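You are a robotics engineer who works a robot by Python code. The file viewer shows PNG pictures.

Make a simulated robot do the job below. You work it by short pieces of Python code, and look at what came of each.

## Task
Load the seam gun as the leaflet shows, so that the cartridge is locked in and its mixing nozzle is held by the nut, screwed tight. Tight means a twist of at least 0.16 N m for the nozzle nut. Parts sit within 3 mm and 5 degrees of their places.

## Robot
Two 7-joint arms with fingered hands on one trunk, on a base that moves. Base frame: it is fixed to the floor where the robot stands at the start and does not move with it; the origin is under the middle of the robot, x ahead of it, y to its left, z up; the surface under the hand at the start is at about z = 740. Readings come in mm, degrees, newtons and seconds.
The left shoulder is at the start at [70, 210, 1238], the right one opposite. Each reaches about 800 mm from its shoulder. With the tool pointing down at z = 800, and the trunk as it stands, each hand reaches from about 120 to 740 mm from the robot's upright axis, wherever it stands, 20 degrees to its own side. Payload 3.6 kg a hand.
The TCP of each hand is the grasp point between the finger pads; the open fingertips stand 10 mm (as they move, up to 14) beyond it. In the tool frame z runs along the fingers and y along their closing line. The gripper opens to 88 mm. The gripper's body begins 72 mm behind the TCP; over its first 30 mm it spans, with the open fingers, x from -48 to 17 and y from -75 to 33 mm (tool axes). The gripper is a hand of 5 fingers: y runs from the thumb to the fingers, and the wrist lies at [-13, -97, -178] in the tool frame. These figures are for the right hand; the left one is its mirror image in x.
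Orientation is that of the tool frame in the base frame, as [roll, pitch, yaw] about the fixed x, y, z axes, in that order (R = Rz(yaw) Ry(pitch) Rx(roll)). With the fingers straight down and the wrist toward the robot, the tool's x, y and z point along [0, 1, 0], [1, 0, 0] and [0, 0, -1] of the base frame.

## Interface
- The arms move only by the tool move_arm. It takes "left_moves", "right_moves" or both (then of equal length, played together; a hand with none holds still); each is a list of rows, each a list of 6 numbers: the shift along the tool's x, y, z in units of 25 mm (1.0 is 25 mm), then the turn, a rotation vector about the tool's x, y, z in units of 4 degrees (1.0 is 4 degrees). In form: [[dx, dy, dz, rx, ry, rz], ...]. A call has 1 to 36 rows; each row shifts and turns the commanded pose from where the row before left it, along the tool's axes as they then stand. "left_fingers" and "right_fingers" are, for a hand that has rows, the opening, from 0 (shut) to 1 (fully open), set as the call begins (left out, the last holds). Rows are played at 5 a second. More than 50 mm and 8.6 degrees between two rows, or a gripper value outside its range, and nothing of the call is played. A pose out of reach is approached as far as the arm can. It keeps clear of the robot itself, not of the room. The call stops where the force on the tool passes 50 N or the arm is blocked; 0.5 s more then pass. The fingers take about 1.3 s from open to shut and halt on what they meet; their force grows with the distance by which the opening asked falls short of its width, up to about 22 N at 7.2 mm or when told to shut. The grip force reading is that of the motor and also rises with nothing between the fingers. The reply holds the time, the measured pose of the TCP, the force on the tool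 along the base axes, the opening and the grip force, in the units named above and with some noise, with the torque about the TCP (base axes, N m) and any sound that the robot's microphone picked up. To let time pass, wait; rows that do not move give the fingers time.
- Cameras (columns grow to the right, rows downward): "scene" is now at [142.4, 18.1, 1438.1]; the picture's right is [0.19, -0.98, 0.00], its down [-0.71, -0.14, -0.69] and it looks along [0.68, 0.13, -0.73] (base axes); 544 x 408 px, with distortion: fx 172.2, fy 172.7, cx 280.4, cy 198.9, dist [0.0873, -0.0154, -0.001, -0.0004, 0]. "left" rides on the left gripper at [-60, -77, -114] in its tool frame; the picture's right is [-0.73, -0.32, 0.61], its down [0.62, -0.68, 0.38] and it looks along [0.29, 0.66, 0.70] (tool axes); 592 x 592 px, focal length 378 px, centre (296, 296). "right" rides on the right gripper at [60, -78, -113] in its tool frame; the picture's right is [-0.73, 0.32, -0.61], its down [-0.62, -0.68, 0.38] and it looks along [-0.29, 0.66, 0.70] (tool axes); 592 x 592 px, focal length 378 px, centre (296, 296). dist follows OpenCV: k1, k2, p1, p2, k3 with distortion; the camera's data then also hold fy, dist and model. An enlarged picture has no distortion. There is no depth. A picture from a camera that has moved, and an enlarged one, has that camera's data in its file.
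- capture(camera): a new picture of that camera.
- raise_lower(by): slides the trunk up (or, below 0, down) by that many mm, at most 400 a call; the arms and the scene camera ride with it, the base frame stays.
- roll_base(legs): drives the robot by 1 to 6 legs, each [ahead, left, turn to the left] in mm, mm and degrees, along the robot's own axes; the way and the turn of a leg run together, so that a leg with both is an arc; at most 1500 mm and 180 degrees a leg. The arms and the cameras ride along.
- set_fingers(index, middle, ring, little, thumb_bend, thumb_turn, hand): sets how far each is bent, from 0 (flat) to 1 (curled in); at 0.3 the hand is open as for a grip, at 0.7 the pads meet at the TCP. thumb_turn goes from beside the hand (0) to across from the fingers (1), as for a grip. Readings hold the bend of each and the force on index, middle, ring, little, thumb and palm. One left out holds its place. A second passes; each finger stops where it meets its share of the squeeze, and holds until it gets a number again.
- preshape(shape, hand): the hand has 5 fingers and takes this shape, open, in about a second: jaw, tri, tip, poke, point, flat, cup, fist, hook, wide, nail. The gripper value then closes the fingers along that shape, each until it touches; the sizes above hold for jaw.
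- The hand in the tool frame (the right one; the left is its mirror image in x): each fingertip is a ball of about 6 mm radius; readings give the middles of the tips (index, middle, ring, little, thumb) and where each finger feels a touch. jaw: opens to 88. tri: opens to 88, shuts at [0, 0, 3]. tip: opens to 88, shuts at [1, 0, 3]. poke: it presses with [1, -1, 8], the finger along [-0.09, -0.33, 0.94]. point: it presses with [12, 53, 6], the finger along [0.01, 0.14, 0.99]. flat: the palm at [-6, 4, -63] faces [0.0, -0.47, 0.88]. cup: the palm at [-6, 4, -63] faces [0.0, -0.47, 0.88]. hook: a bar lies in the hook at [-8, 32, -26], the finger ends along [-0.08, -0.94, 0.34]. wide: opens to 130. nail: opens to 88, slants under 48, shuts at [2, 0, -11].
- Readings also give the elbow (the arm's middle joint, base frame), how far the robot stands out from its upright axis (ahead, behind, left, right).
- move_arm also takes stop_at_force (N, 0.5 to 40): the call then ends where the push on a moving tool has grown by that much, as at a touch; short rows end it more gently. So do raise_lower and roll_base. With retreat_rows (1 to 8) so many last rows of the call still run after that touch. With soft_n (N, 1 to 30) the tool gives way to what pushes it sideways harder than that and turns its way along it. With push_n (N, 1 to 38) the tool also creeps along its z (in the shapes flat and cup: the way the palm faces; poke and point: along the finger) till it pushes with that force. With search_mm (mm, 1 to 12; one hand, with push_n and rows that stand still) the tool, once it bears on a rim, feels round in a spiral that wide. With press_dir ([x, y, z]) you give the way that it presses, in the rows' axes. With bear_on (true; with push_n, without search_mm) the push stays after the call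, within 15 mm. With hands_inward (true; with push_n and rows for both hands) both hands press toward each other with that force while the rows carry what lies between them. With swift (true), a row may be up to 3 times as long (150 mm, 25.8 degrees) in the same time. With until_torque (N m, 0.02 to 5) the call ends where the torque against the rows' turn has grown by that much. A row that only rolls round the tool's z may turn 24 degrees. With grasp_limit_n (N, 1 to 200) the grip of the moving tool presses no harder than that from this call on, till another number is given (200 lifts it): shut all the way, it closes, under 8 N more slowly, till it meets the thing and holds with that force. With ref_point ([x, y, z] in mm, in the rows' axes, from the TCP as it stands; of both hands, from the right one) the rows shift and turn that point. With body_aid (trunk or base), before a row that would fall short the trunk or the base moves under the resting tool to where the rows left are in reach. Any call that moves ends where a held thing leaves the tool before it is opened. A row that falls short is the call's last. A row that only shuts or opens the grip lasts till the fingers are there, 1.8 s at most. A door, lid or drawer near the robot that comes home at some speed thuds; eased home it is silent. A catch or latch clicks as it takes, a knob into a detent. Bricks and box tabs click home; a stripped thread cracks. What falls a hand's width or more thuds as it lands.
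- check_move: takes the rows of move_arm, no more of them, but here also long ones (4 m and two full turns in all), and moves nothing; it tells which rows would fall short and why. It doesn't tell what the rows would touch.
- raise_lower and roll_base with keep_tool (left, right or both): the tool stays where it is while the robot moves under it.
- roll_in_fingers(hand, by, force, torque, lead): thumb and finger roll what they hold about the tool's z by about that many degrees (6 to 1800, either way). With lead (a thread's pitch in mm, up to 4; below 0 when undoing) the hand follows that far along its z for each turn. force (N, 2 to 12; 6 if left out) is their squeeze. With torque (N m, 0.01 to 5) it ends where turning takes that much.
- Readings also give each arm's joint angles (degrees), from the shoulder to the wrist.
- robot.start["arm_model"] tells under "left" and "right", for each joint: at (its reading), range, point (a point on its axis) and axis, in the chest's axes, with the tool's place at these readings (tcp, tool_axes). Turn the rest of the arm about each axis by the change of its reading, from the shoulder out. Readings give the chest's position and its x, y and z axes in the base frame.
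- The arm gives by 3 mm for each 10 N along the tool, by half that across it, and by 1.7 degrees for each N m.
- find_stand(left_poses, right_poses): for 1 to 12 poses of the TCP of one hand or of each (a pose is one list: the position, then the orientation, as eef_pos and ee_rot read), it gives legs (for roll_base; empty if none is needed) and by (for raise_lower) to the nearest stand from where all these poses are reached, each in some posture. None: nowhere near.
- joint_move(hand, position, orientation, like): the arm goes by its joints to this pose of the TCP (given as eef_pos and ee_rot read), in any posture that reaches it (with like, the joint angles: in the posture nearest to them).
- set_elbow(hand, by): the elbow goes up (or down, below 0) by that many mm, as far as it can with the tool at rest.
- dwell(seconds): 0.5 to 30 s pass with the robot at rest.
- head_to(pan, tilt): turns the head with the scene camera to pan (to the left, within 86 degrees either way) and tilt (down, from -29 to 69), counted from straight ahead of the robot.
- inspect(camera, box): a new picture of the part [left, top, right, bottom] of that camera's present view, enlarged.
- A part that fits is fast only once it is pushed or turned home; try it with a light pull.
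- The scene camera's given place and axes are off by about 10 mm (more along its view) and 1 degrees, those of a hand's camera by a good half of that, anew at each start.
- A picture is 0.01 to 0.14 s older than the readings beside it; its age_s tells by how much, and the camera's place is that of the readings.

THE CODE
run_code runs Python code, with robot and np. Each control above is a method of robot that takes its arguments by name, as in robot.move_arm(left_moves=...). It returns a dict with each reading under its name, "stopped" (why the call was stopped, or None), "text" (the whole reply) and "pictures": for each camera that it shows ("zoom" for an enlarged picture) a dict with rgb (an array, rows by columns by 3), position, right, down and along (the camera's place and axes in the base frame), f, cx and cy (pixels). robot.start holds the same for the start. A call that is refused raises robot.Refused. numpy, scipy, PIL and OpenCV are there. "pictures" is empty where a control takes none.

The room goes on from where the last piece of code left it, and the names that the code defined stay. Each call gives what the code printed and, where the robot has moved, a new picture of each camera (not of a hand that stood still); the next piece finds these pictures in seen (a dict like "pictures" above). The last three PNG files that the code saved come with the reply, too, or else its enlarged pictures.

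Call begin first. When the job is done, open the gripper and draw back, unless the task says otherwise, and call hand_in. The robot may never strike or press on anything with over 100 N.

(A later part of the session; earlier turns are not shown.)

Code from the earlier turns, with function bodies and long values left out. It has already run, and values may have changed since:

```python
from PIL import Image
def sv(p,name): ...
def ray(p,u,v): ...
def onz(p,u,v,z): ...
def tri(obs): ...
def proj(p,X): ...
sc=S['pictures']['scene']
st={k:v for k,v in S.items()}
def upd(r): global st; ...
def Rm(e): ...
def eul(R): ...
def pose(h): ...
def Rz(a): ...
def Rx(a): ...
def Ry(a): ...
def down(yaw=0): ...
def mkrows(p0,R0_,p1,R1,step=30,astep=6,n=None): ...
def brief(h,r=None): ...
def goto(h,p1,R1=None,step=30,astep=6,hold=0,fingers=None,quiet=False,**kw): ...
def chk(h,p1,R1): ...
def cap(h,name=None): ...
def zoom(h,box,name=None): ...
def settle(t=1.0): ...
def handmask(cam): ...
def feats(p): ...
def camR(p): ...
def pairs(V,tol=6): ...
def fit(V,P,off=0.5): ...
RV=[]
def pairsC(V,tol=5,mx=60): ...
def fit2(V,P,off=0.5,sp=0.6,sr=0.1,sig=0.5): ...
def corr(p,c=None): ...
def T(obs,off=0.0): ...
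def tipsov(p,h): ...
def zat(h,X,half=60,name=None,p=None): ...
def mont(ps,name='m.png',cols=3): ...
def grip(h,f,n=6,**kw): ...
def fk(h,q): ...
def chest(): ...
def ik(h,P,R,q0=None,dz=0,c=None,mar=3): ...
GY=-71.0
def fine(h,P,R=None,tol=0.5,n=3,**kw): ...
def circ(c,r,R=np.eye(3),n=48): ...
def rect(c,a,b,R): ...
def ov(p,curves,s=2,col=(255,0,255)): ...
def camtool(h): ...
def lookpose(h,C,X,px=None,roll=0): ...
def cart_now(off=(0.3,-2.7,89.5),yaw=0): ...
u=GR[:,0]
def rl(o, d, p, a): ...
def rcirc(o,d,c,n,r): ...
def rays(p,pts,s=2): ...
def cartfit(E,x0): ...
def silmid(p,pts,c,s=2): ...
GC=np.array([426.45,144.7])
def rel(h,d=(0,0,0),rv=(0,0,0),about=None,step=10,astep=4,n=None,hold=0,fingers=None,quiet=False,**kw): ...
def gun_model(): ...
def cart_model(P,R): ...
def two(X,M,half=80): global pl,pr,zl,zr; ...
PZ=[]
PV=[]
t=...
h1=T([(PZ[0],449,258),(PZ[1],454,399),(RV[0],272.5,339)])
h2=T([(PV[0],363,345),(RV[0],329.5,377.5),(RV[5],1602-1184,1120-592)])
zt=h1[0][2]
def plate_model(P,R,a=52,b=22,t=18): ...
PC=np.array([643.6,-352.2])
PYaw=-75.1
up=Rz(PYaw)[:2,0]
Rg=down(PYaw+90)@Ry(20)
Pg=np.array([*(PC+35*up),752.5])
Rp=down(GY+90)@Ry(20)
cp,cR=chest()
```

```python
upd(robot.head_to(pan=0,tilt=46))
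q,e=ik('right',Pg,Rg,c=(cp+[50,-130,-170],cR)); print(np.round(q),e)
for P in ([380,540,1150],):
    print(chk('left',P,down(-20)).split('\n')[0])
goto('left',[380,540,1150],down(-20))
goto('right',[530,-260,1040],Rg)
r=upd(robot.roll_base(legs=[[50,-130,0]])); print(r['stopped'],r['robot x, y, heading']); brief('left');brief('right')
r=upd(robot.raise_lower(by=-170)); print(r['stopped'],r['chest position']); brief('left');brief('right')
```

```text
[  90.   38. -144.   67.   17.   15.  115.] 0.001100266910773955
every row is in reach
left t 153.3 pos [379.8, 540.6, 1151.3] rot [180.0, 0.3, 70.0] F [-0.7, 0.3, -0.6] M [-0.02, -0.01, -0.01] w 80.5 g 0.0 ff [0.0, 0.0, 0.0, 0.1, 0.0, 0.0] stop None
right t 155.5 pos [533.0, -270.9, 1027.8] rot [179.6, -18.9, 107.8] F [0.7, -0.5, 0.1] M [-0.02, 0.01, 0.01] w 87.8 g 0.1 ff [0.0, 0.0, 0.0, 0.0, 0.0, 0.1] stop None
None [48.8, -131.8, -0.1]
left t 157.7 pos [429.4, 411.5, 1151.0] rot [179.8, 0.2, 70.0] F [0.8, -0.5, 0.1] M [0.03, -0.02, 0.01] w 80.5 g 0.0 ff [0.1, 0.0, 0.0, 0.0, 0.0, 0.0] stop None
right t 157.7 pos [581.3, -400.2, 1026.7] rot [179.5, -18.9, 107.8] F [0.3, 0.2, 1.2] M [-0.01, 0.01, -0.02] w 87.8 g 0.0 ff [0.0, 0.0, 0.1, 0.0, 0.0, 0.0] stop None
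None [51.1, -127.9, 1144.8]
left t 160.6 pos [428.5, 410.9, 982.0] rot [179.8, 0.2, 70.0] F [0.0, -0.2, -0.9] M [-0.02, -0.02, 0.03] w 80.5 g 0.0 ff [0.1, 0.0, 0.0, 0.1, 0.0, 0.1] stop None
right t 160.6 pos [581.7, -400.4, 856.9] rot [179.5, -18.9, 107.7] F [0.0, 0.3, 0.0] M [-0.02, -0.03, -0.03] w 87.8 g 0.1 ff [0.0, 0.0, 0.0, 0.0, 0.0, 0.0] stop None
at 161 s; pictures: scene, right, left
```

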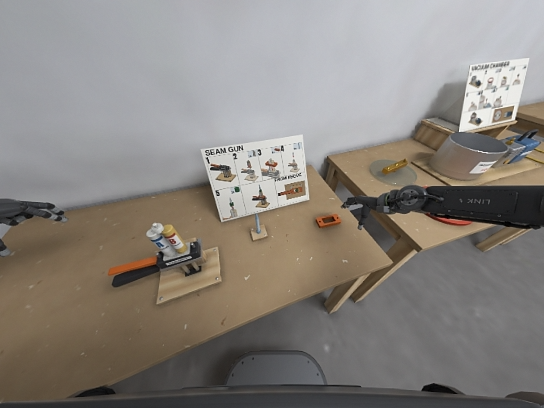

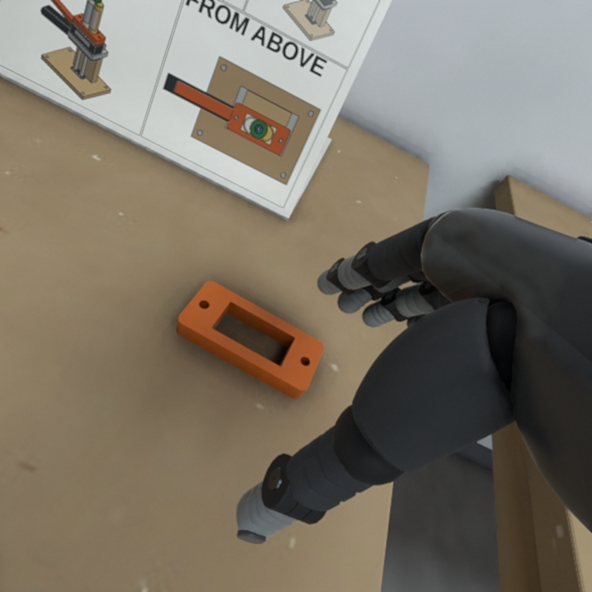

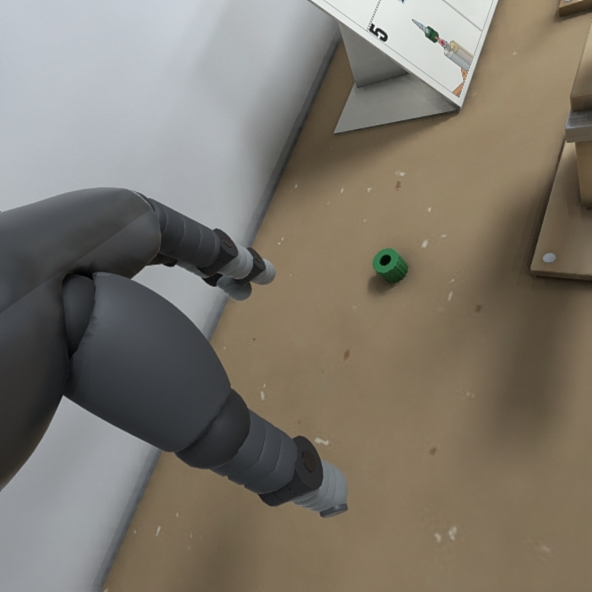

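```python
def plate_model(P,R,a=50.5,b=21,t=14.5):
    f=lambda v:np.array(P,float)+R@np.array(v,float)
    return [rect(f([0,0,0]),a,b,R),rect(f([0,0,t]),a,b,R),rect(f([0,0,t]),27,13.5,R),rect(f([0,0,0]),27,13.5,R),circ(f([40.7,0,t]),3.2,R),circ(f([-40.7,0,t]),3.2,R)]
settle()
z0=zat('right',[*PC,750],95)
upd(robot.preshape(shape='tri',hand='right'))
print(chk('right',Pg,Rg))
goto('right',Pg+[0,0,40],Rg,fingers=0.75); settle(); brief('right'); print(st['right_fingertips'],st['right_joint angles'])
z1=zat('right',[*PC,750],130)
M=plate_model([*PC,739.7],Rz(PYaw))
Image.fromarray(ov(z0,M)).save('l.png');Image.fromarray(ov(z1,M)).save('r.png')
```

```text
every row is in reach
right fingertips at the last pose, as now bent (base frame): [[697.0, -367.0, 753.0], [701.0, -379.0, 747.0], [655.0, -422.0, 786.0], [656.0, -432.0, 787.0], [603.0, -399.0, 751.0]]
right t 163.9 pos [652.2, -385.1, 792.0] rot [179.8, -20.2, 105.4] F [0.6, -0.1, 0.4] M [-0.01, 0.0, -0.03] w 65.2 g 0.0 ff [0.0, 0.0, 0.1, 0.1, 0.1, 0.0] stop None
right t 164.9 pos [652.5, -385.2, 791.9] rot [179.7, -20.1, 105.5] F [-0.4, 0.6, 0.1] M [0.0, -0.02, 0.01] w 65.2 g 0.0 ff [0.0, 0.0, 0.0, 0.0, 0.1, 0.1] stop None
[[7.4, 38.6, 3.0], [-6.9, 39.7, 2.9], [-20.9, -6.3, -46.1], [-31.2, -6.9, -52.2], [-0.3, -39.9, 1.6]] [88.3, 47.1, -125.8, 73.3, -39.9, 17.6, 160.7]
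at 165 s; pictures: scene, right, l.png, r.png
```

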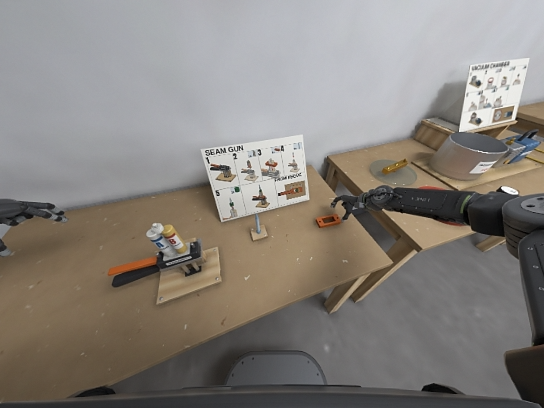

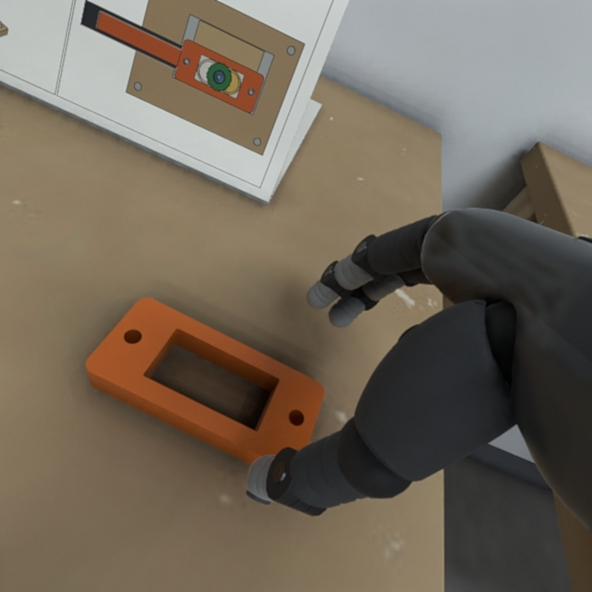

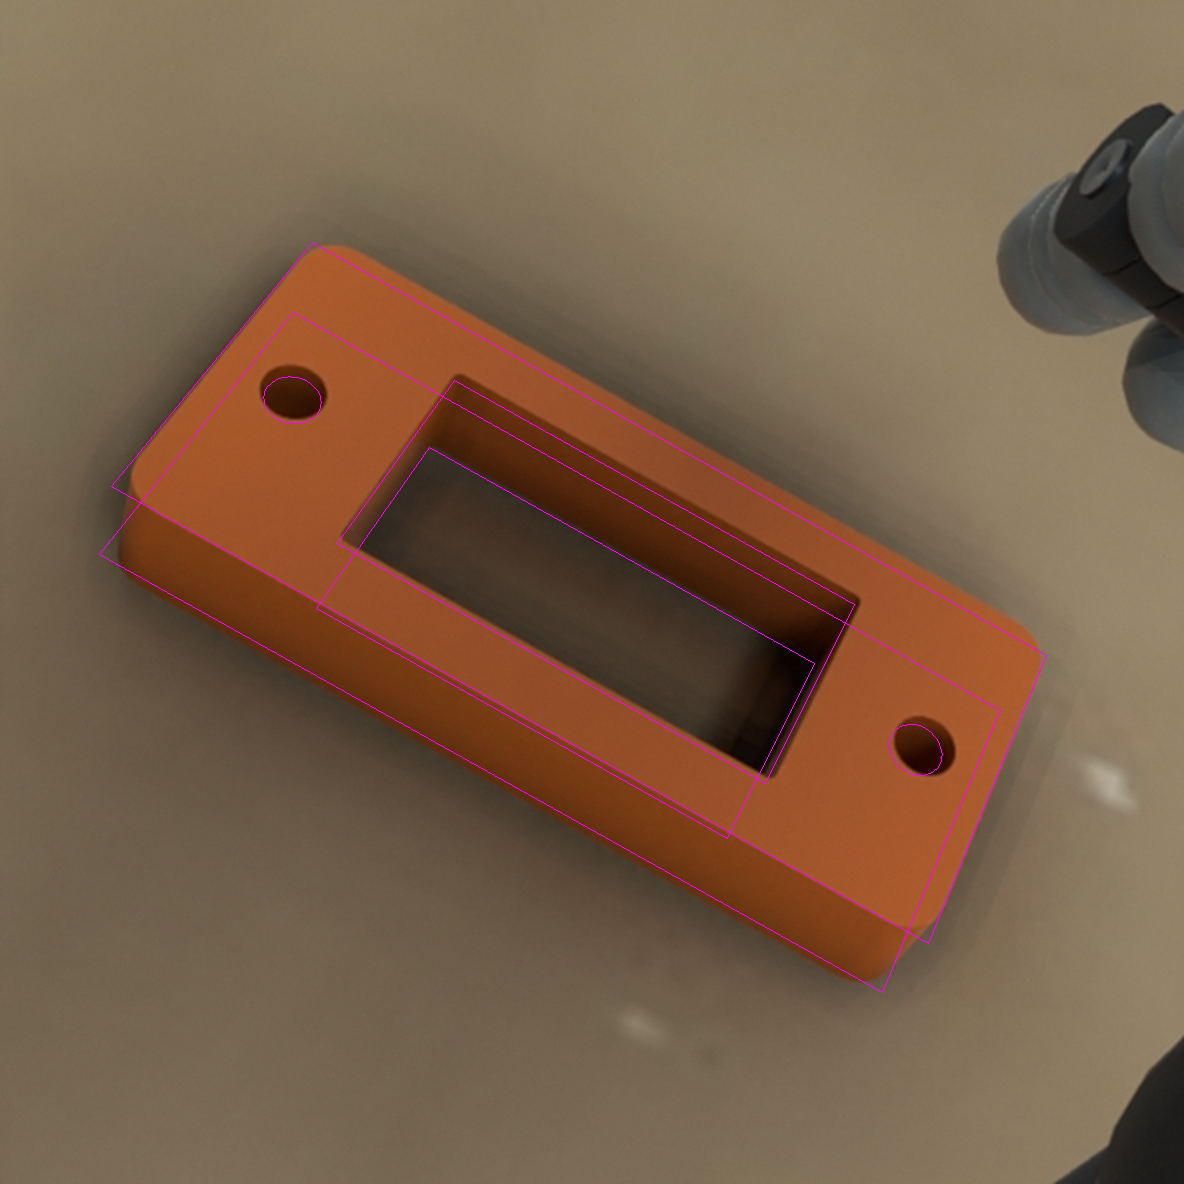

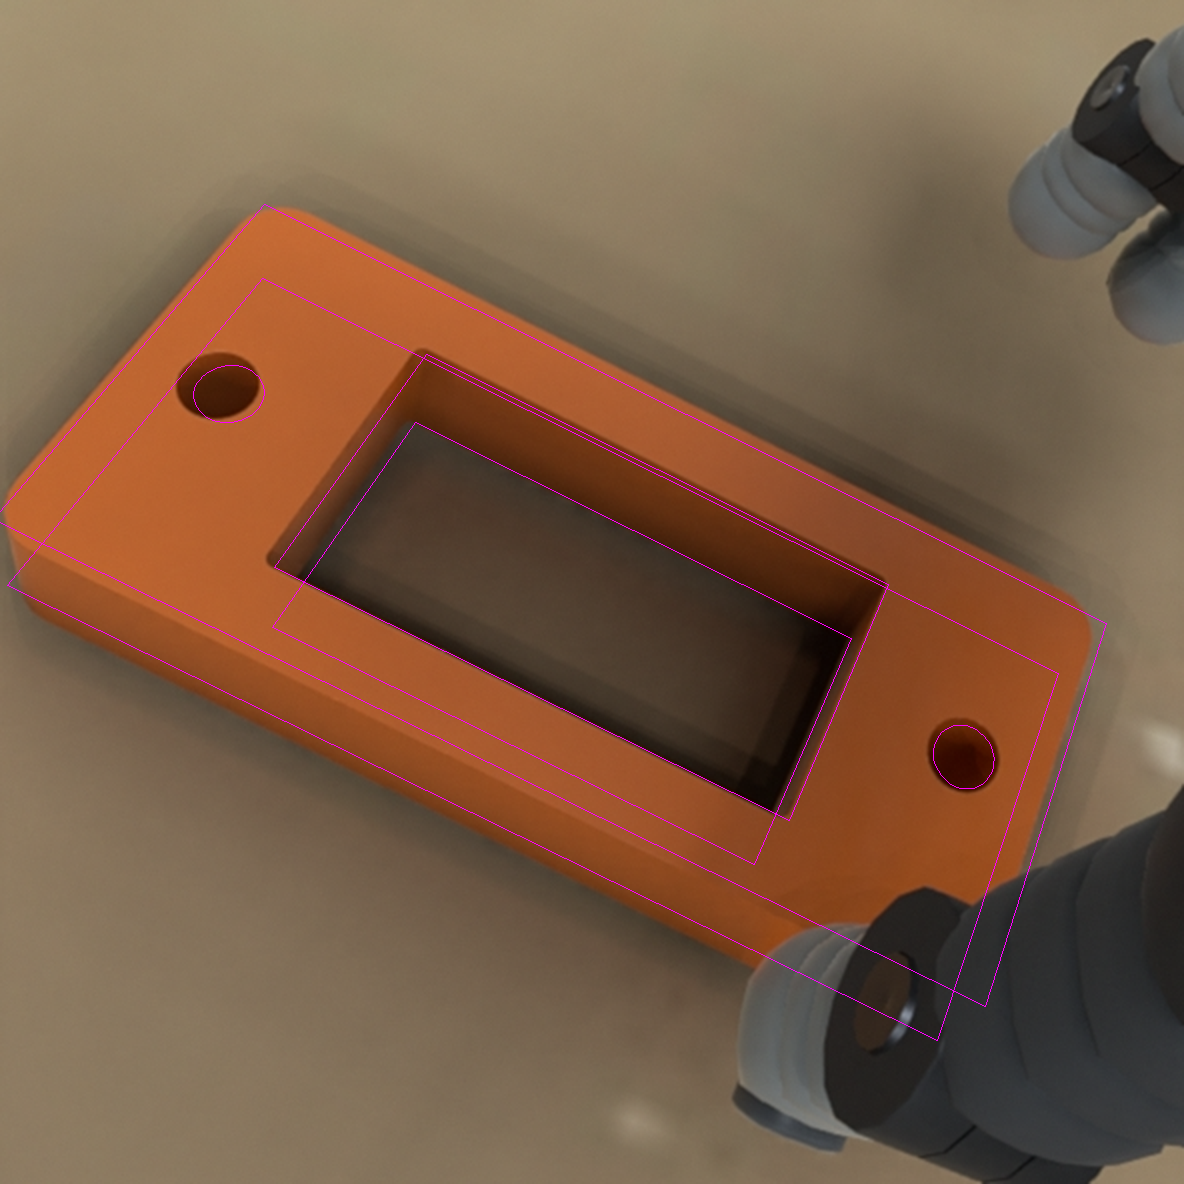

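```python
Pg=np.array([*(PC+34*up+[0.5,0.3]),752.5])
goto('right',Pg+[0,0,8],Rg,step=10,stop_at_force=3,fingers=0.66)
r=rel('right',[0,0,-11],n=11,hold=1,stop_at_force=2.5)
settle(0.5);brief('right'); p0,R0_=pose('right')
print([p0+R0_@t for t in np.array(st['right_fingertips'])])
print(r['text'])
```

```text
right t 166.7 pos [652.1, -384.5, 761.4] rot [179.9, -20.1, 104.8] F [-0.3, 0.8, 0.6] M [-0.01, 0.0, -0.01] w 59.4 g 0.0 ff [0.0, 0.1, 0.1, 0.0, 0.0, 0.0] stop None
right t 169.8 pos [652.3, -384.5, 752.3] rot [179.7, -20.0, 104.9] F [0.7, 0.0, 2.0] M [0.01, -0.1, 0.04] w 59.4 g 0.0 ff [0.1, 2.3, 0.0, 0.0, 0.1, 0.1] stop stopped in row 12 (right hand): the force on the tool changed by as much as was asked; the commanded pose now lies on the row's line, as far along as the tool got
right t 170.3 pos [652.3, -384.4, 752.8] rot [179.6, -19.9, 104.9] F [0.0, 1.0, 2.7] M [0.01, -0.08, 0.07] w 59.3 g 0.1 ff [0.0, 2.6, 0.1, 0.0, 0.1, 0.0] stop None
[array([ 684.37, -367.53,  751.41]), array([ 687.73, -380.57,  747.17]), array([ 654.98, -420.24,  788.99]), array([ 657.11, -431.49,  791.45]), array([ 617.71, -392.4 ,  749.87])]
time_s: 169.8
left_eef_pos: [429.2, 410.9, 981.1]
left_ee_rot: [179.8, 0.2, 70.0]
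left_wrist_force: [-0.7, -0.3, -0.1]
left_moment: [-0.01, -0.01, -0.02]
left_width: 80.5
left_gripper_force: 0.2
left_shape: tri
left_bend: [0.33, 0.32, 0.95, 0.97, 0.35, 0.98]
left_finger forces: [0.1, 0.0, 0.1, 0.0, 0.0, 0.0]
left_fingertips: [[-7.9, 46.3, 4.0], [6.7, 48.1, 2.7], [20.9, -6.5, -45.6], [30.7, -7.2, -52.3], [0.4, -48.7, 2.2]]
left_joint angles: [92.7, 107.0, -89.2, 98.1, 109.3, -61.4, -33.3]
left_elbow: [59.0, 384.2, 1142.6]
right_eef_pos: [652.3, -384.5, 752.3]
right_ee_rot: [179.7, -20.0, 104.9]
right_wrist_force: [0.7, 0.0, 2.0]
right_moment: [0.01, -0.1, 0.04]
right_width: 59.4
right_gripper_force: 0.0
right_shape: tri
right_bend: [0.44, 0.44, 0.95, 0.96, 0.43, 0.99]
right_finger forces: [0.1, 2.3, 0.0, 0.0, 0.1, 0.1]
right_fingertips: [[7.1, 35.3, 4.3], [-6.3, 35.9, 2.7], [-20.9, -6.3, -46.1], [-30.8, -7.1, -52.3], [0.1, -35.5, 2.9]]
right_touch: [-, [-10.1, 35.3, 10.0], -, -, -]
right_joint angles: [79.8, 45.2, -120.2, 67.6, -37.7, 16.8, 154.9]
right_elbow: [343.1, -540.1, 1086.8]
right joints allow a turn about the tool's z of: [10.0, -40.0]
trunk travel left (down, up): [-681.0, 259.0]
robot x, y, heading: [48.8, -131.8, -0.1]
stands out: [667.0, 267.0, 639.0, 482.0]
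chest position: [51.2, -127.4, 1144.8]
chest axes: [[1.0, -0.0014, -0.0018], [0.0014, 1.0, -0.0009], [0.0018, 0.0009, 1.0]]
head pan, tilt: [0.1, 46.0]
stopped in row 12 (right hand): the force on the tool changed by as much as was asked; the commanded pose now lies on the row's line, as far along as the tool got
at 170 s; pictures: scene, right
```

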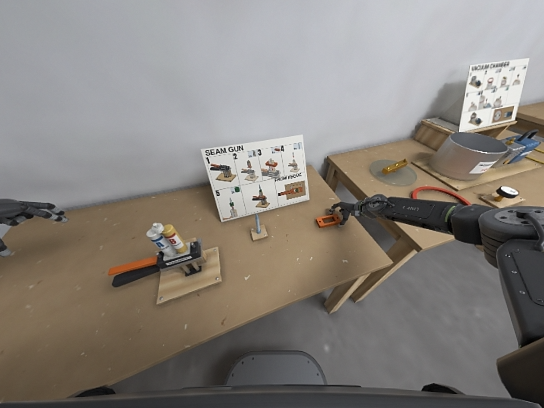

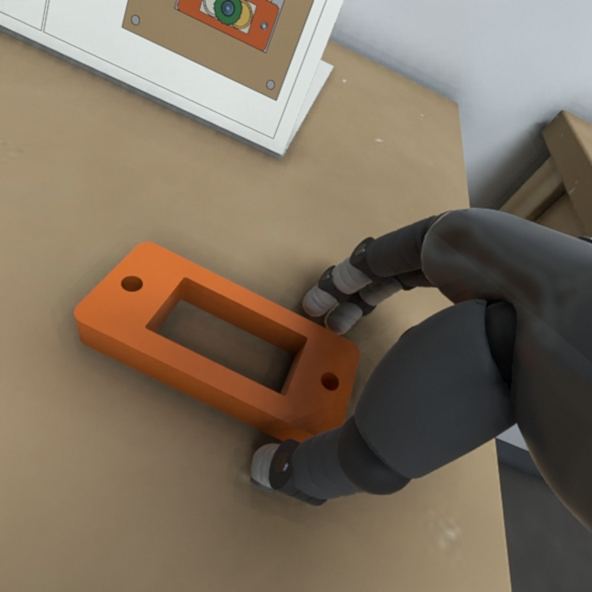

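```python
rel('right',[0,0,1.1],hold=1)
r=grip('right',0.0,7,grasp_limit_n=5); brief('right'); print(r['right_fingertips'],r.get('right_touch'))
r=grip('right',0.0,5,grasp_limit_n=14); brief('right'); print(r['right_fingertips'],r.get('right_touch'))
z1=zat('right',[*PC,750],160)
Image.fromarray(ov(z1,M)).save('r.png')
```

```text
right t 170.7 pos [652.7, -384.7, 753.2] rot [179.7, -20.0, 105.0] F [0.3, 0.4, 0.2] M [0.02, -0.04, 0.03] w 59.5 g 0.0 ff [0.1, 0.8, 0.0, 0.0, 0.0, 0.1] stop None
right t 173.1 pos [652.7, -384.6, 753.2] rot [179.8, -20.0, 104.9] F [0.6, 0.1, 0.1] M [0.0, 0.02, -0.01] w 39.5 g 4.2 ff [1.9, 2.8, 0.1, 0.0, 4.9, 0.0] stop None
[[6.6, 25.3, 2.6], [-6.5, 23.9, 2.9], [-20.3, -6.0, -52.3], [-29.8, -6.3, -56.6], [-0.8, -28.0, 3.5]] [[7.8, 20.2, 2.5], [-7.4, 20.2, 2.8], None, None, [0.3, -23.9, 3.3]]
right t 174.2 pos [652.7, -384.6, 753.1] rot [179.8, -20.0, 104.9] F [0.7, 0.4, 0.8] M [-0.04, -0.02, 0.01] w 36.3 g 14.1 ff [7.1, 6.9, 0.0, 0.0, 13.8, 0.1] stop None
[[7.2, 23.1, 2.9], [-7.8, 22.9, 3.6], [-20.8, -3.2, -54.7], [-31.0, -4.8, -58.8], [1.3, -28.0, 2.6]] [[6.5, 20.3, 3.0], [-7.7, 20.7, 3.2], None, None, [0.5, -24.9, 3.2]]
at 174 s; pictures: scene, right, r.png
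```

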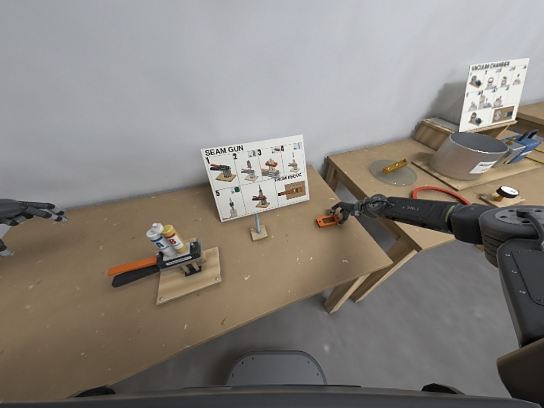

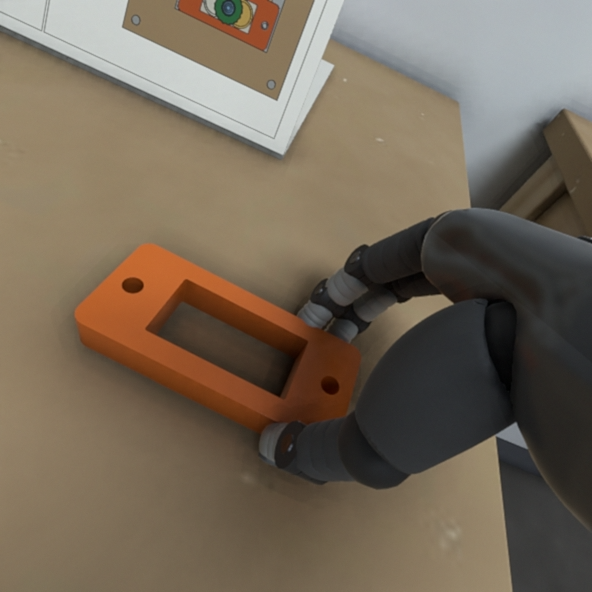

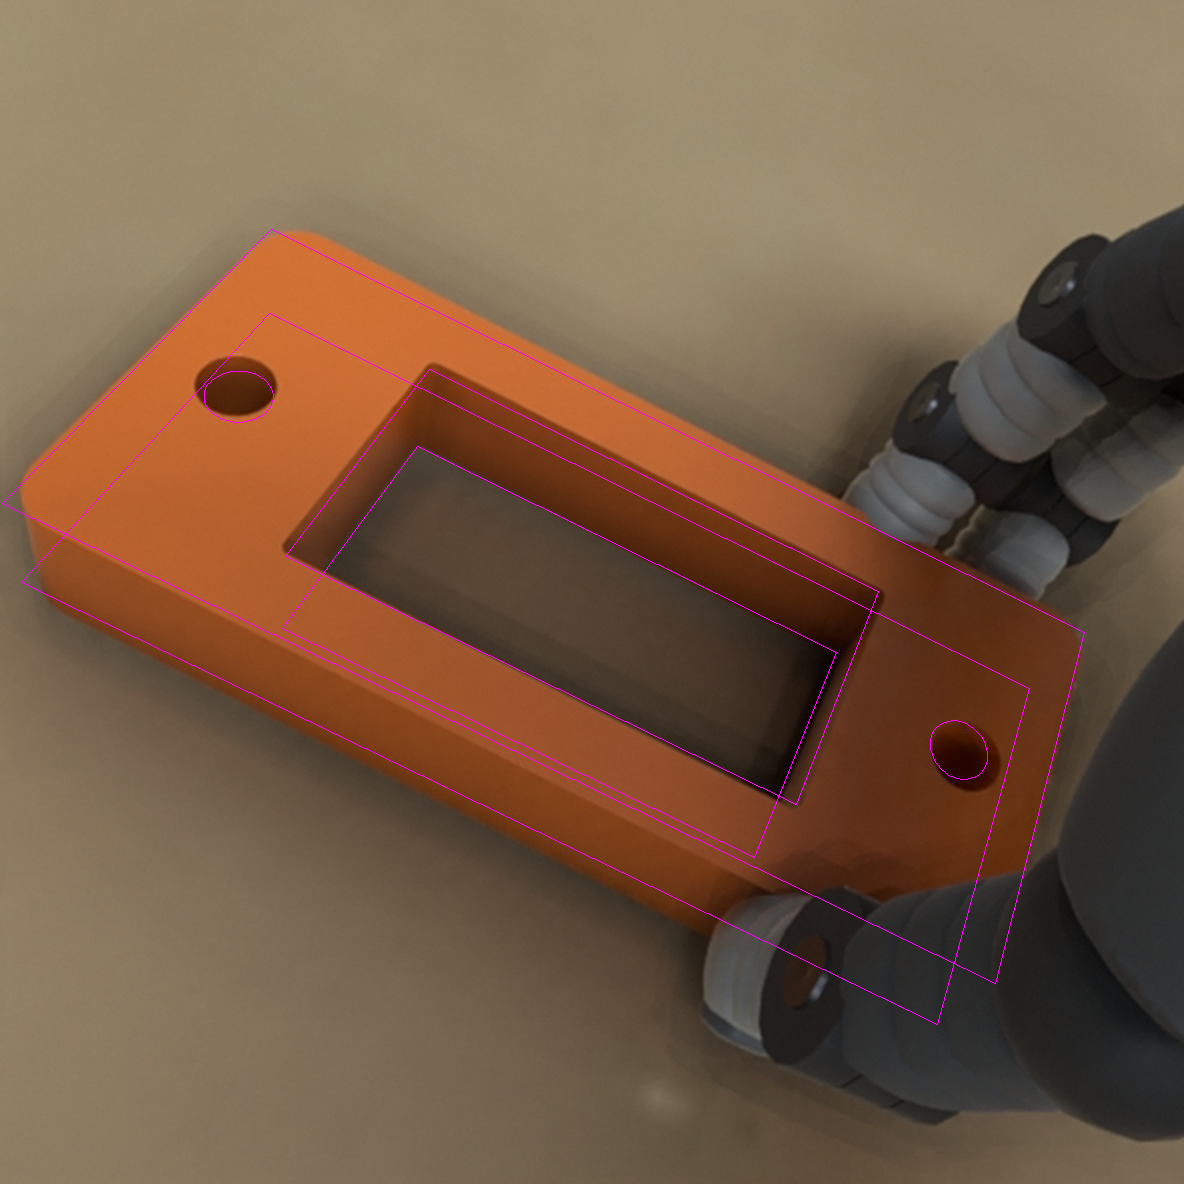

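```python
p_g,R_g=pose('right')
zA=zoom('right',[60,200,380,520])
rel('right',[0,0,25],step=5); settle(); brief('right')
zB=zoom('right',[60,200,380,520])
mont([zA,zB,(zA['rgb']//2+zB['rgb']//2)])
```

```text
right t 176.0 pos [653.1, -385.3, 777.6] rot [179.8, -20.1, 104.7] F [-0.1, -0.5, -0.4] M [0.04, -0.01, 0.02] w 36.1 g 13.8 ff [6.9, 6.9, 0.0, 0.1, 13.8, 0.0] stop None
right t 177.0 pos [653.0, -385.3, 777.5] rot [179.8, -20.0, 104.9] F [0.0, -1.2, -0.4] M [-0.04, -0.02, 0.01] w 36.1 g 14.2 ff [6.8, 6.9, 0.0, 0.1, 13.8, 0.0] stop None
at 177 s; pictures: scene, right, m.png
```

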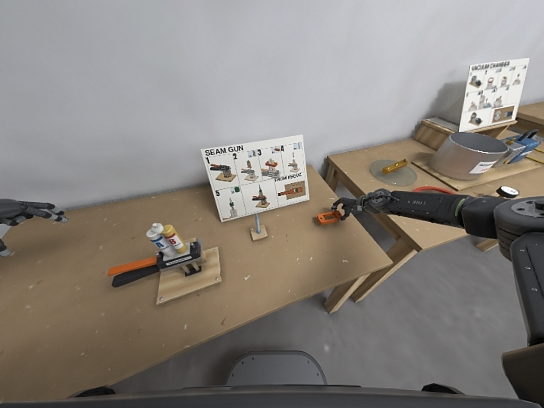

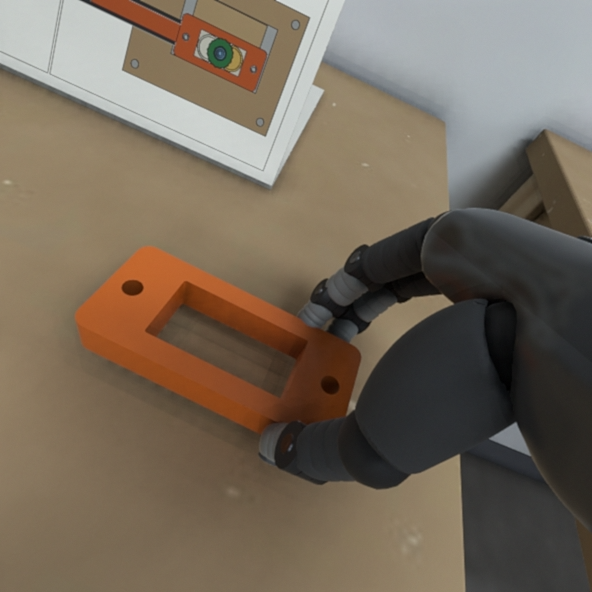

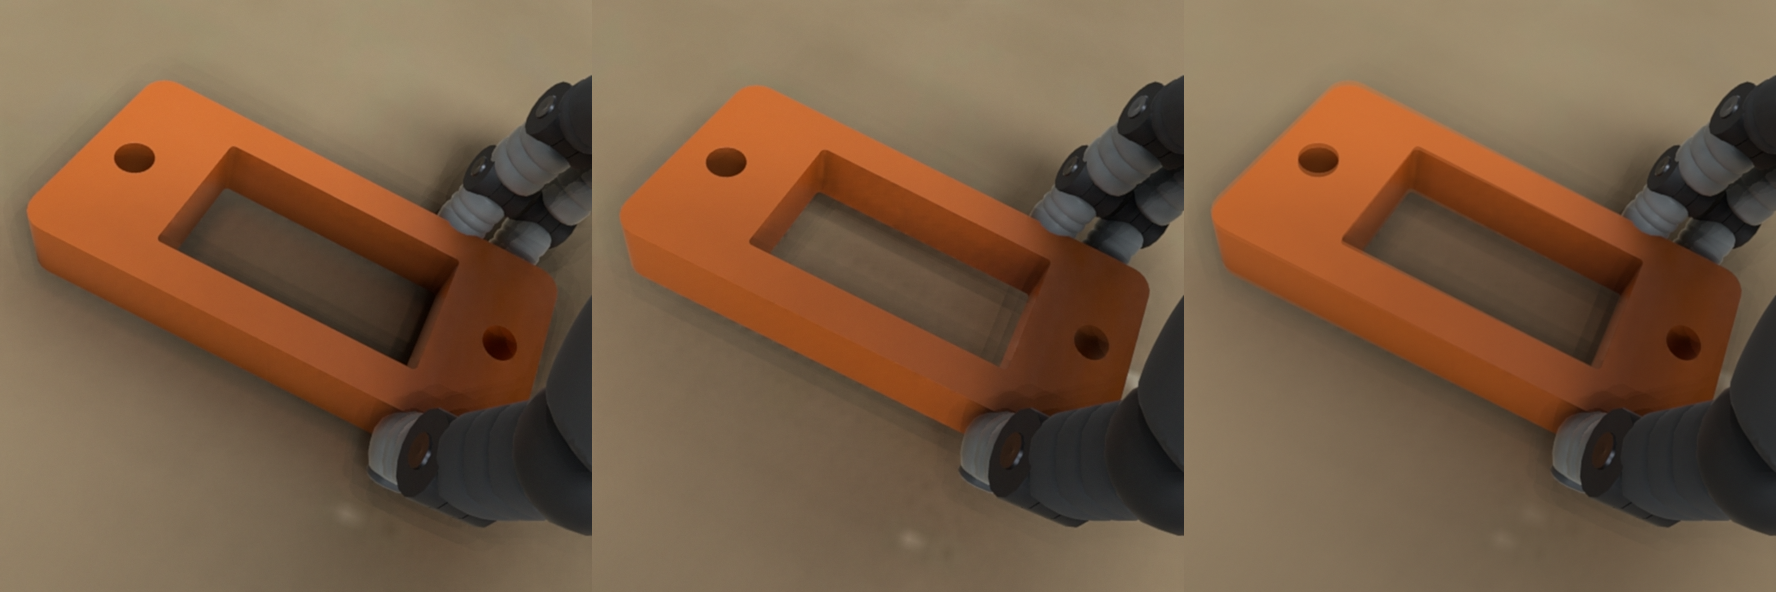

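```python
rel('right',[0,0,50],step=12)
print(chk('right',[580,-330,870],Rp).split('\n')[0])
goto('right',[580,-330,870],Rp,step=20)
r=upd(robot.raise_lower(by=180)); print(r['stopped'],r['chest position']); 
r=upd(robot.roll_base(legs=[[-50,130,0]])); print(r['stopped'],r['robot x, y, heading']); brief('left');brief('right')
zC=zoom('right',[60,200,380,520])
mont([zB,zC,(zC['rgb']//2+zB['rgb']//2)])
```

```text
right t 178.4 pos [651.5, -386.7, 828.9] rot [179.7, -20.0, 104.8] F [-0.3, 0.0, 0.0] M [-0.03, -0.02, 0.0] w 36.1 g 14.2 ff [6.4, 7.7, 0.1, 0.0, 14.2, 0.1] stop None
right hand would fall short: row 3 (row 3: joint 3, 7 at its end (1 is at the shoulder); short by 34.0 mm and 1.0 degrees; another posture of the arm reaches the last pose; with body_aid the robot looks for a place from which the rows are in reach)
right t 179.8 pos [605.4, -347.9, 855.8] rot [179.8, -20.3, 107.9] F [0.2, 0.3, -0.4] M [0.01, 0.06, 0.01] w 36.5 g 13.4 ff [6.7, 7.8, 0.0, 0.0, 14.5, 0.0] stop None
None [51.1, -129.0, 1322.6]
None [-3.7, -1.7, -0.0]
left t 184.4 pos [380.8, 543.3, 1161.0] rot [179.8, 0.4, 69.9] F [-0.4, 0.6, 0.4] M [-0.02, -0.01, 0.01] w 80.5 g 0.1 ff [0.0, 0.0, 0.0, 0.0, 0.0, 0.0] stop None
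right t 184.4 pos [553.8, -215.5, 1035.5] rot [-180.0, -20.2, 107.8] F [0.2, 0.8, -0.3] M [-0.01, -0.02, -0.01] w 36.4 g 14.0 ff [6.5, 7.5, 0.0, 0.0, 13.9, 0.0] stop None
at 184 s; pictures: scene, right, left, m.png
```

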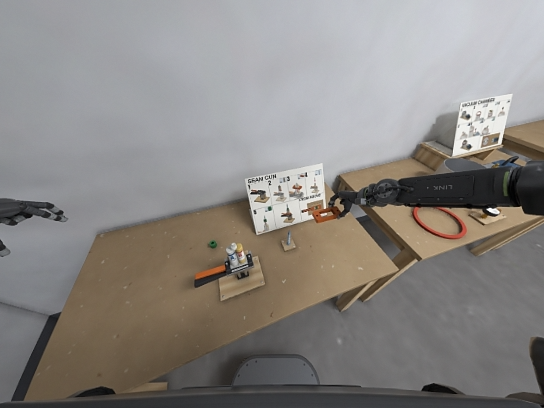

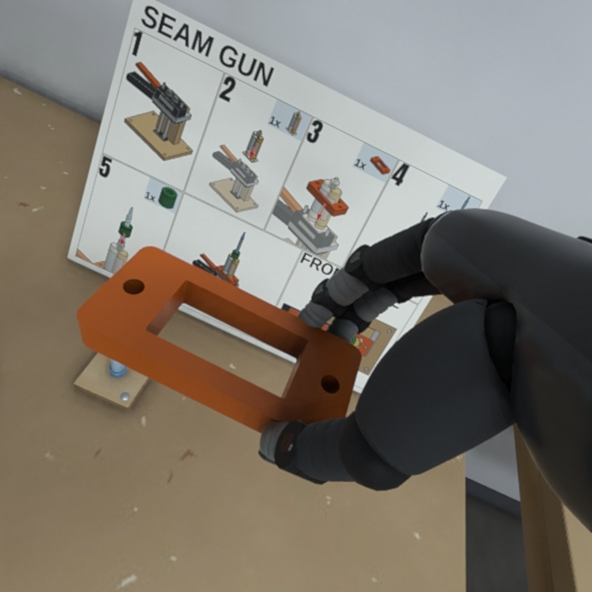

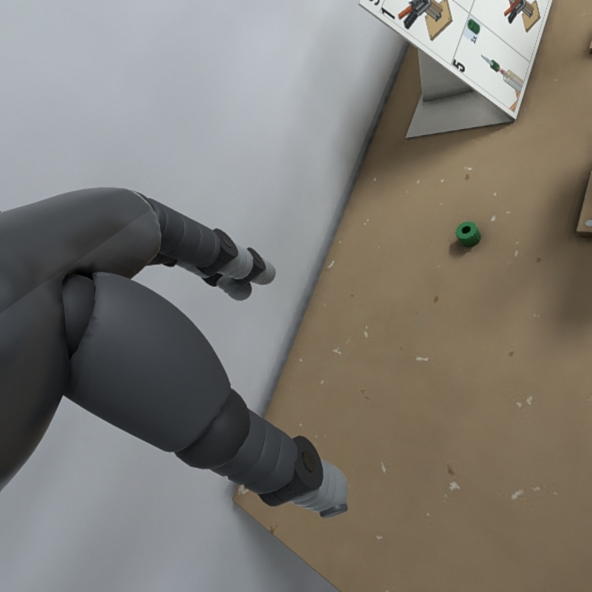

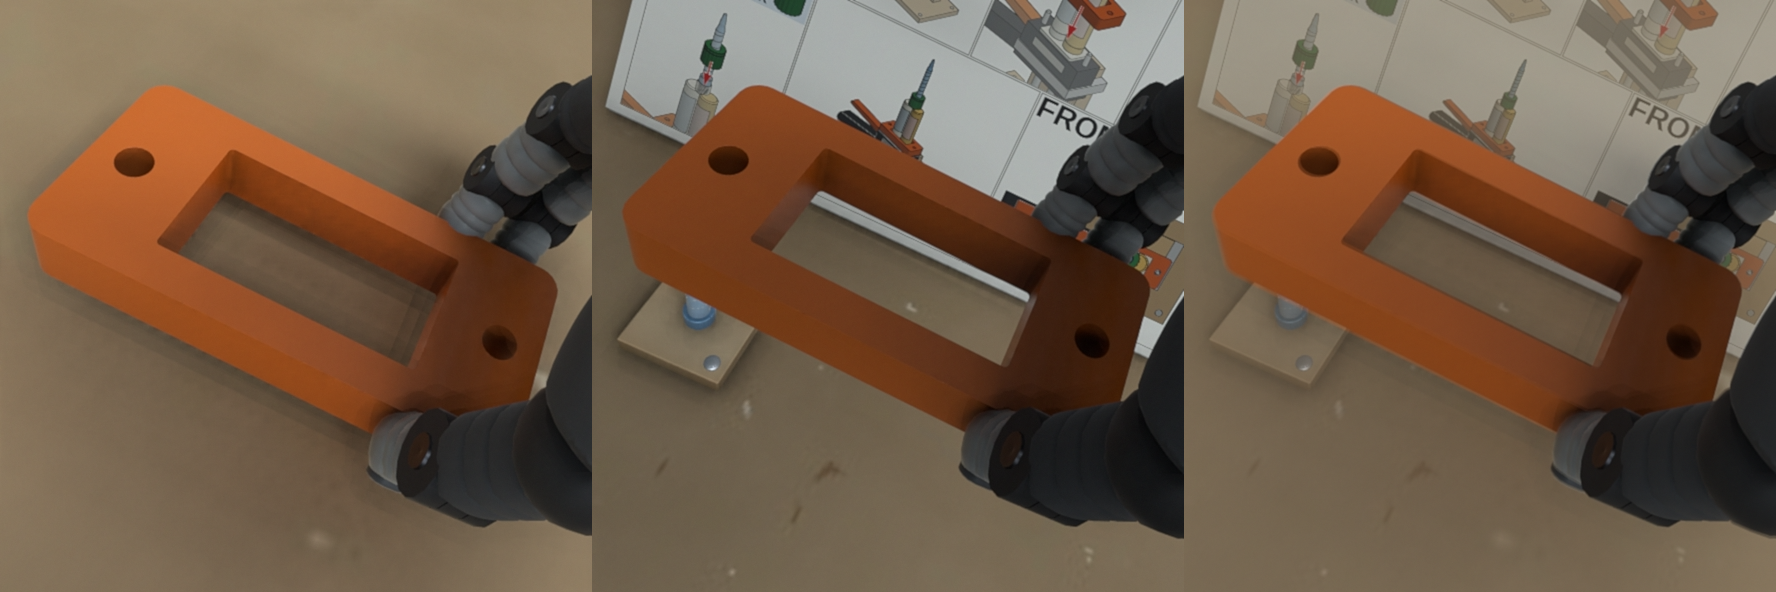

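```python
print(st['right_joint angles'])
Pa=np.array([*(GC+34*u[:2]),1050])
print(chk('right',Pa,Rp))
print(chk('right',[560,-100,1030],Rp))
X=np.array([*GC,990])
for C in ([220,230,1020],[260,330,1020],[330,400,1030],[450,420,1030]):
  for roll in(-30,0,30):
    P,R=lookpose('left',np.array(C,float),X,roll=roll)
    q,e=ik('left',P,R)
    print(C,roll,np.round(P),np.round(eul(R)),np.round(q),round(e,1),'idx',np.round(P+R@[-5,50,3]),'th',np.round(P+R@[0,-50,3]))
```

```text
[112.0, 47.0, -147.2, 95.3, -42.5, 9.4, 173.7]
right hand would fall short: row 1, 2, 3, 4, 5, 6, 7, 8 (row 1: joint 3, 7 at its end (1 is at the shoulder); short by 41.0 mm and 0.0 degrees; another posture of the arm reaches the last pose; with body_aid the robot looks for a place from which the rows are in reach)
right fingertips at the last pose, as now bent (base frame): [[458.0, 126.0, 1050.0], [462.0, 112.0, 1045.0], [448.0, 73.0, 1095.0], [449.0, 62.0, 1095.0], [411.0, 103.0, 1048.0]]
right hand would fall short: row 1, 2 (row 1: joint 3, 7 at its end (1 is at the shoulder); short by 20.0 mm and 1.0 degrees; another posture of the arm reaches the last pose; with body_aid the robot looks for a place from which the rows are in reach)
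right fingertips at the last pose, as now bent (base frame): [[581.0, -87.0, 1030.0], [584.0, -101.0, 1024.0], [570.0, -140.0, 1074.0], [572.0, -150.0, 1075.0], [533.0, -109.0, 1028.0]]
[220, 230, 1020] -30 [357. 235. 971.] [136.  31.  74.] [  38.   77. -110.  121.   96.   60.  -10.] 0.0 idx [ 397.  236. 1001.] th [319. 226. 940.]
[220, 230, 1020] 0 [ 364.  241. 1003.] [134.   2.  69.] [  47.   82. -115.  129.   99.   57.  -43.] 0.0 idx [ 397.  224. 1037.] th [333. 251. 965.]
[220, 230, 1020] 30 [ 365.  231. 1035.] [134. -28.  65.] [  51.   83. -116.  137.  104.   57.  -81.] 0.0 idx [ 390.  197. 1063.] th [ 343.  261. 1002.]
[260, 330, 1020] -30 [386. 275. 973.] [135.  32.  48.] [ 105.   98. -144.  121.  161.  -13.  -73.] 81.3 idx [ 423.  259. 1004.] th [348. 282. 941.]
[260, 330, 1020] 0 [ 395.  277. 1005.] [133.   2.  44.] [ 110.  103. -144.  123.  161.  -17. -103.] 63.5 idx [ 417.  248. 1040.] th [372. 300. 967.]
[260, 330, 1020] 30 [ 391.  268. 1037.] [133. -28.  40.] [ 112.  108. -144.  127.  161.  -19. -133.] 46.2 idx [ 398.  227. 1065.] th [ 384.  304. 1003.]
[330, 400, 1030] -30 [427. 304. 980.] [137.  31.  28.] [ 11.  63. -36.  75. 161. -64. -85.] 0.0 idx [ 456.  275. 1009.] th [394. 326. 948.]
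[330, 400, 1030] 0 [ 436.  302. 1012.] [135.   2.  22.] [   6.   67.  -29.   84.  161.  -61. -110.] 0.0 idx [ 447.  266. 1045.] th [423. 332. 974.]
[330, 400, 1030] 30 [ 430.  295. 1044.] [135. -28.  18.] [ 117.   95. -144.  112.  161.  -39. -132.] 56.4 idx [ 422.  253. 1071.] th [ 436.  332. 1011.]
[450, 420, 1030] -30 [496. 291. 980.] [137.  31.   2.] [ 52.  53. -77.  53. 161. -78. -87.] 37.1 idx [ 509.  253. 1010.] th [476. 325. 949.]
[450, 420, 1030] 0 [ 504.  286. 1012.] [135.   2.  -3.] [  53.   56.  -74.   60.  161.  -78. -112.] 30.2 idx [ 498.  249. 1046.] th [504. 319. 974.]
[450, 420, 1030] 30 [ 494.  282. 1044.] [135. -28.  -8.] [  51.   62.  -70.   70.  161.  -78. -138.] 22.5 idx [ 470.  248. 1071.] th [ 516.  313. 1011.]
at 184 s; pictures: scene
```

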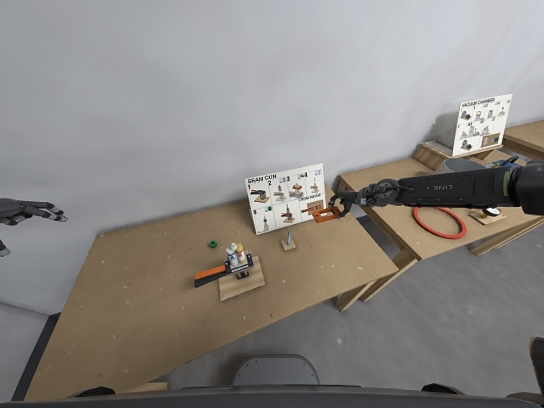

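```python
def simj(h,q1,n=8):
    q0=np.array(st[h+'_joint angles']);cp,cR=chest()
    for t in np.linspace(0,1,n):
        p,r,pts=fk(h,q0+(q1-q0)*t);print(np.round(cp+cR@p),np.round(eul(cR@r)),'elb',np.round(cp+cR@pts[3]))
Pm=np.array([490,-70,1050.])
q1,e=ik('right',Pm,Rp,q0=np.array([97,25,-118,111,40,-30,114.]));print(q1,e)
simj('right',q1)
```

```text
[ 108.48   38.42 -135.14  114.66   41.4   -23.17   98.37] 0.009445041465834084
[ 554. -215. 1037.] [180. -20. 108.] elb [ 282. -421. 1384.]
[ 554. -180. 1049.] [176. -23. 111.] elb [ 287. -415. 1384.]
[ 553. -150. 1059.] [172. -25. 112.] elb [ 292. -410. 1384.]
[ 550. -126. 1065.] [170. -25. 113.] elb [ 296. -404. 1384.]
[ 544. -107. 1067.] [170. -25. 112.] elb [ 301. -399. 1385.]
[ 532.  -92. 1065.] [172. -24. 111.] elb [ 306. -393. 1385.]
[ 515.  -80. 1058.] [175. -22. 109.] elb [ 310. -387. 1384.]
[ 490.  -70. 1050.] [-180.  -20.  109.] elb [ 314. -382. 1384.]
at 184 s; pictures: none, as the robot has not moved
```

```python
def jm(h,P,R,q):
    r=upd(robot.joint_move(hand=h,position=[float(x) for x in P],orientation=[float(x) for x in eul(R)],like=[float(x) for x in q]));brief(h);print(st[h+'_joint angles']);return r
jm('right',Pm,Rp,q1)
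t=chk('right',Pa,Rp);print(t)
if 'every' in t: goto('right',Pa,Rp,step=20)
print(st['right_joint angles'])
P,R=lookpose('left',np.array([235,290,1030.]),X,roll=-15)
print(P,eul(R),ik('left',P,R)); t=chk('left',P,R);print(t)
```

```text
Traceback (most recent call last):
  File "code45", line 4, in <module>
    jm('right',Pm,Rp,q1)
    ~~^^^^^^^^^^^^^^^^^^
  File "code45", line 3, in jm
    r=upd(robot.joint_move(hand=h,position=[float(x) for x in P],orientation=[float(x) for x in eul(R)],like=[float(x) for x in q]));brief(h);print(st[h+'_joint angles']);return r
          ~~~~~~~~~~~~~~~~^^^^^^^^^^^^^^^^^^^^^^^^^^^^^^^^^^^^^^^^^^^^^^^^^^^^^^^^^^^^^^^^^^^^^^^^^^^^^^^^^^^^^^^^^^^^^^^^^^^^^^^^^
Refused: it found no way there; nothing moved
at 184 s; pictures: scene
```

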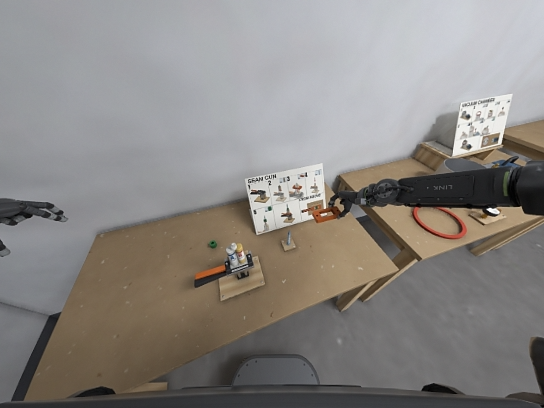

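```python
def jrows(h,q1,n=16):
    q0=np.array(st[h+'_joint angles']);cp,cR=chest();rows=[];pp=None
    for t in np.linspace(0,1,n+1):
        p,r,_=fk(h,q0+(q1-q0)*t)
        if pp is not None: rows+=mkrows(pp[0],pp[1],p,r,n=1)
        pp=(p,r)
    return rows
rows=jrows('right',q1)
print(robot.check_move(right_moves=rows)['text'])
for P,R in [([570,-230,980],Rp),([554,-215,1040],Rz(-15)@Rp),([554,-180,1060],Ry(-10)@Rp),([520,-215,1040],Rp),([554,-180,1060],Rz(-20)@Rp)]:
    print(P,chk('right',P,R).split('\n')[0])
```

```text
every row is in reach
right fingertips at the last pose, as now bent (base frame): [[511.0, -57.0, 1048.0], [515.0, -71.0, 1043.0], [500.0, -110.0, 1093.0], [502.0, -120.0, 1093.0], [464.0, -79.0, 1046.0]]
[570, -230, 980] every row is in reach
[554, -215, 1040] right hand would fall short: row 1, 2 (row 1: joint 3, 7 at its end (1 is at the shoulder); short by 3.0 mm and 7.0 degrees; another posture of the arm reaches the last pose; with body_aid the robot looks for a place from which the rows are in reach)
[554, -180, 1060] right hand would fall short: row 1, 2 (row 1: joint 3, 7 at its end (1 is at the shoulder); short by 19.0 mm and 4.0 degrees; another posture of the arm reaches the last pose; with body_aid the robot looks for a place from which the rows are in reach)
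[520, -215, 1040] right hand would fall short: row 1 (row 1: joint 3, 7 at its end (1 is at the shoulder); short by 31.0 mm and 1.0 degrees; another posture of the arm reaches the last pose; with body_aid the robot looks for a place from which the rows are in reach)
[554, -180, 1060] right hand would fall short: row 1, 2, 3 (row 1: joint 3, 7 at its end (1 is at the shoulder); short by 14.0 mm and 6.0 degrees; another posture of the arm reaches the last pose; with body_aid the robot looks for a place from which the rows are in reach)
at 184 s; pictures: scene
```

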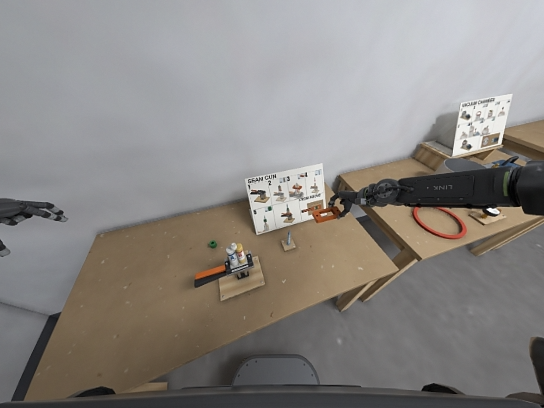

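```python
r=upd(robot.move_arm(right_moves=rows));brief('right');print(st['right_joint angles'])
t=chk('right',Pa,Rp);print(t)
if 'every' in t: goto('right',Pa,Rp,step=20)
print(st['right_joint angles'])
P,R=lookpose('left',np.array([235,290,1030.]),X,roll=-15)
print(P,eul(R),ik('left',P,R)); t=chk('left',P,R);print(t)
```

```text
right t 188.5 pos [492.4, -70.4, 1047.3] rot [-179.7, -20.0, 108.8] F [-0.1, -0.2, -0.6] M [-0.02, 0.01, 0.01] w 36.4 g 14.5 ff [6.2, 7.8, 0.1, 0.1, 14.0, 0.0] stop None
[115.9, 30.6, -146.5, 114.6, 23.0, -17.6, 124.5]
every row is in reach
right fingertips at the last pose, as now bent (base frame): [[456.0, 126.0, 1051.0], [459.0, 113.0, 1046.0], [445.0, 73.0, 1096.0], [447.0, 62.0, 1096.0], [408.0, 103.0, 1050.0]]
right t 191.1 pos [435.5, 109.9, 1049.8] rot [179.6, -20.2, 109.0] F [-0.3, 0.0, 0.1] M [0.01, -0.02, -0.02] w 36.0 g 13.9 ff [6.2, 7.7, 0.0, 0.0, 13.9, 0.1] stop None
[99.6, 11.4, -120.6, 112.1, 37.9, -45.3, 118.3]
[373.22 264.1  992.65] [136.52  16.5   57.17] (array([  57.13,   85.53, -118.54,  116.52,   72.5 ,   43.02,    1.08]), 0.00203670921881336)
left hand would fall short: row 7, 8 (row 7: joint 3, 5 at its end (1 is at the shoulder); short by 38.0 mm and 5.0 degrees; another posture of the arm reaches the last pose; with body_aid the robot looks for a place from which the rows are in reach)
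left fingertips at the last pose, as now bent (base frame): [[405.0, 246.0, 1023.0], [413.0, 257.0, 1021.0], [359.0, 308.0, 1015.0], [360.0, 319.0, 1016.0], [339.0, 274.0, 960.0]]
at 191 s; pictures: scene, right
```

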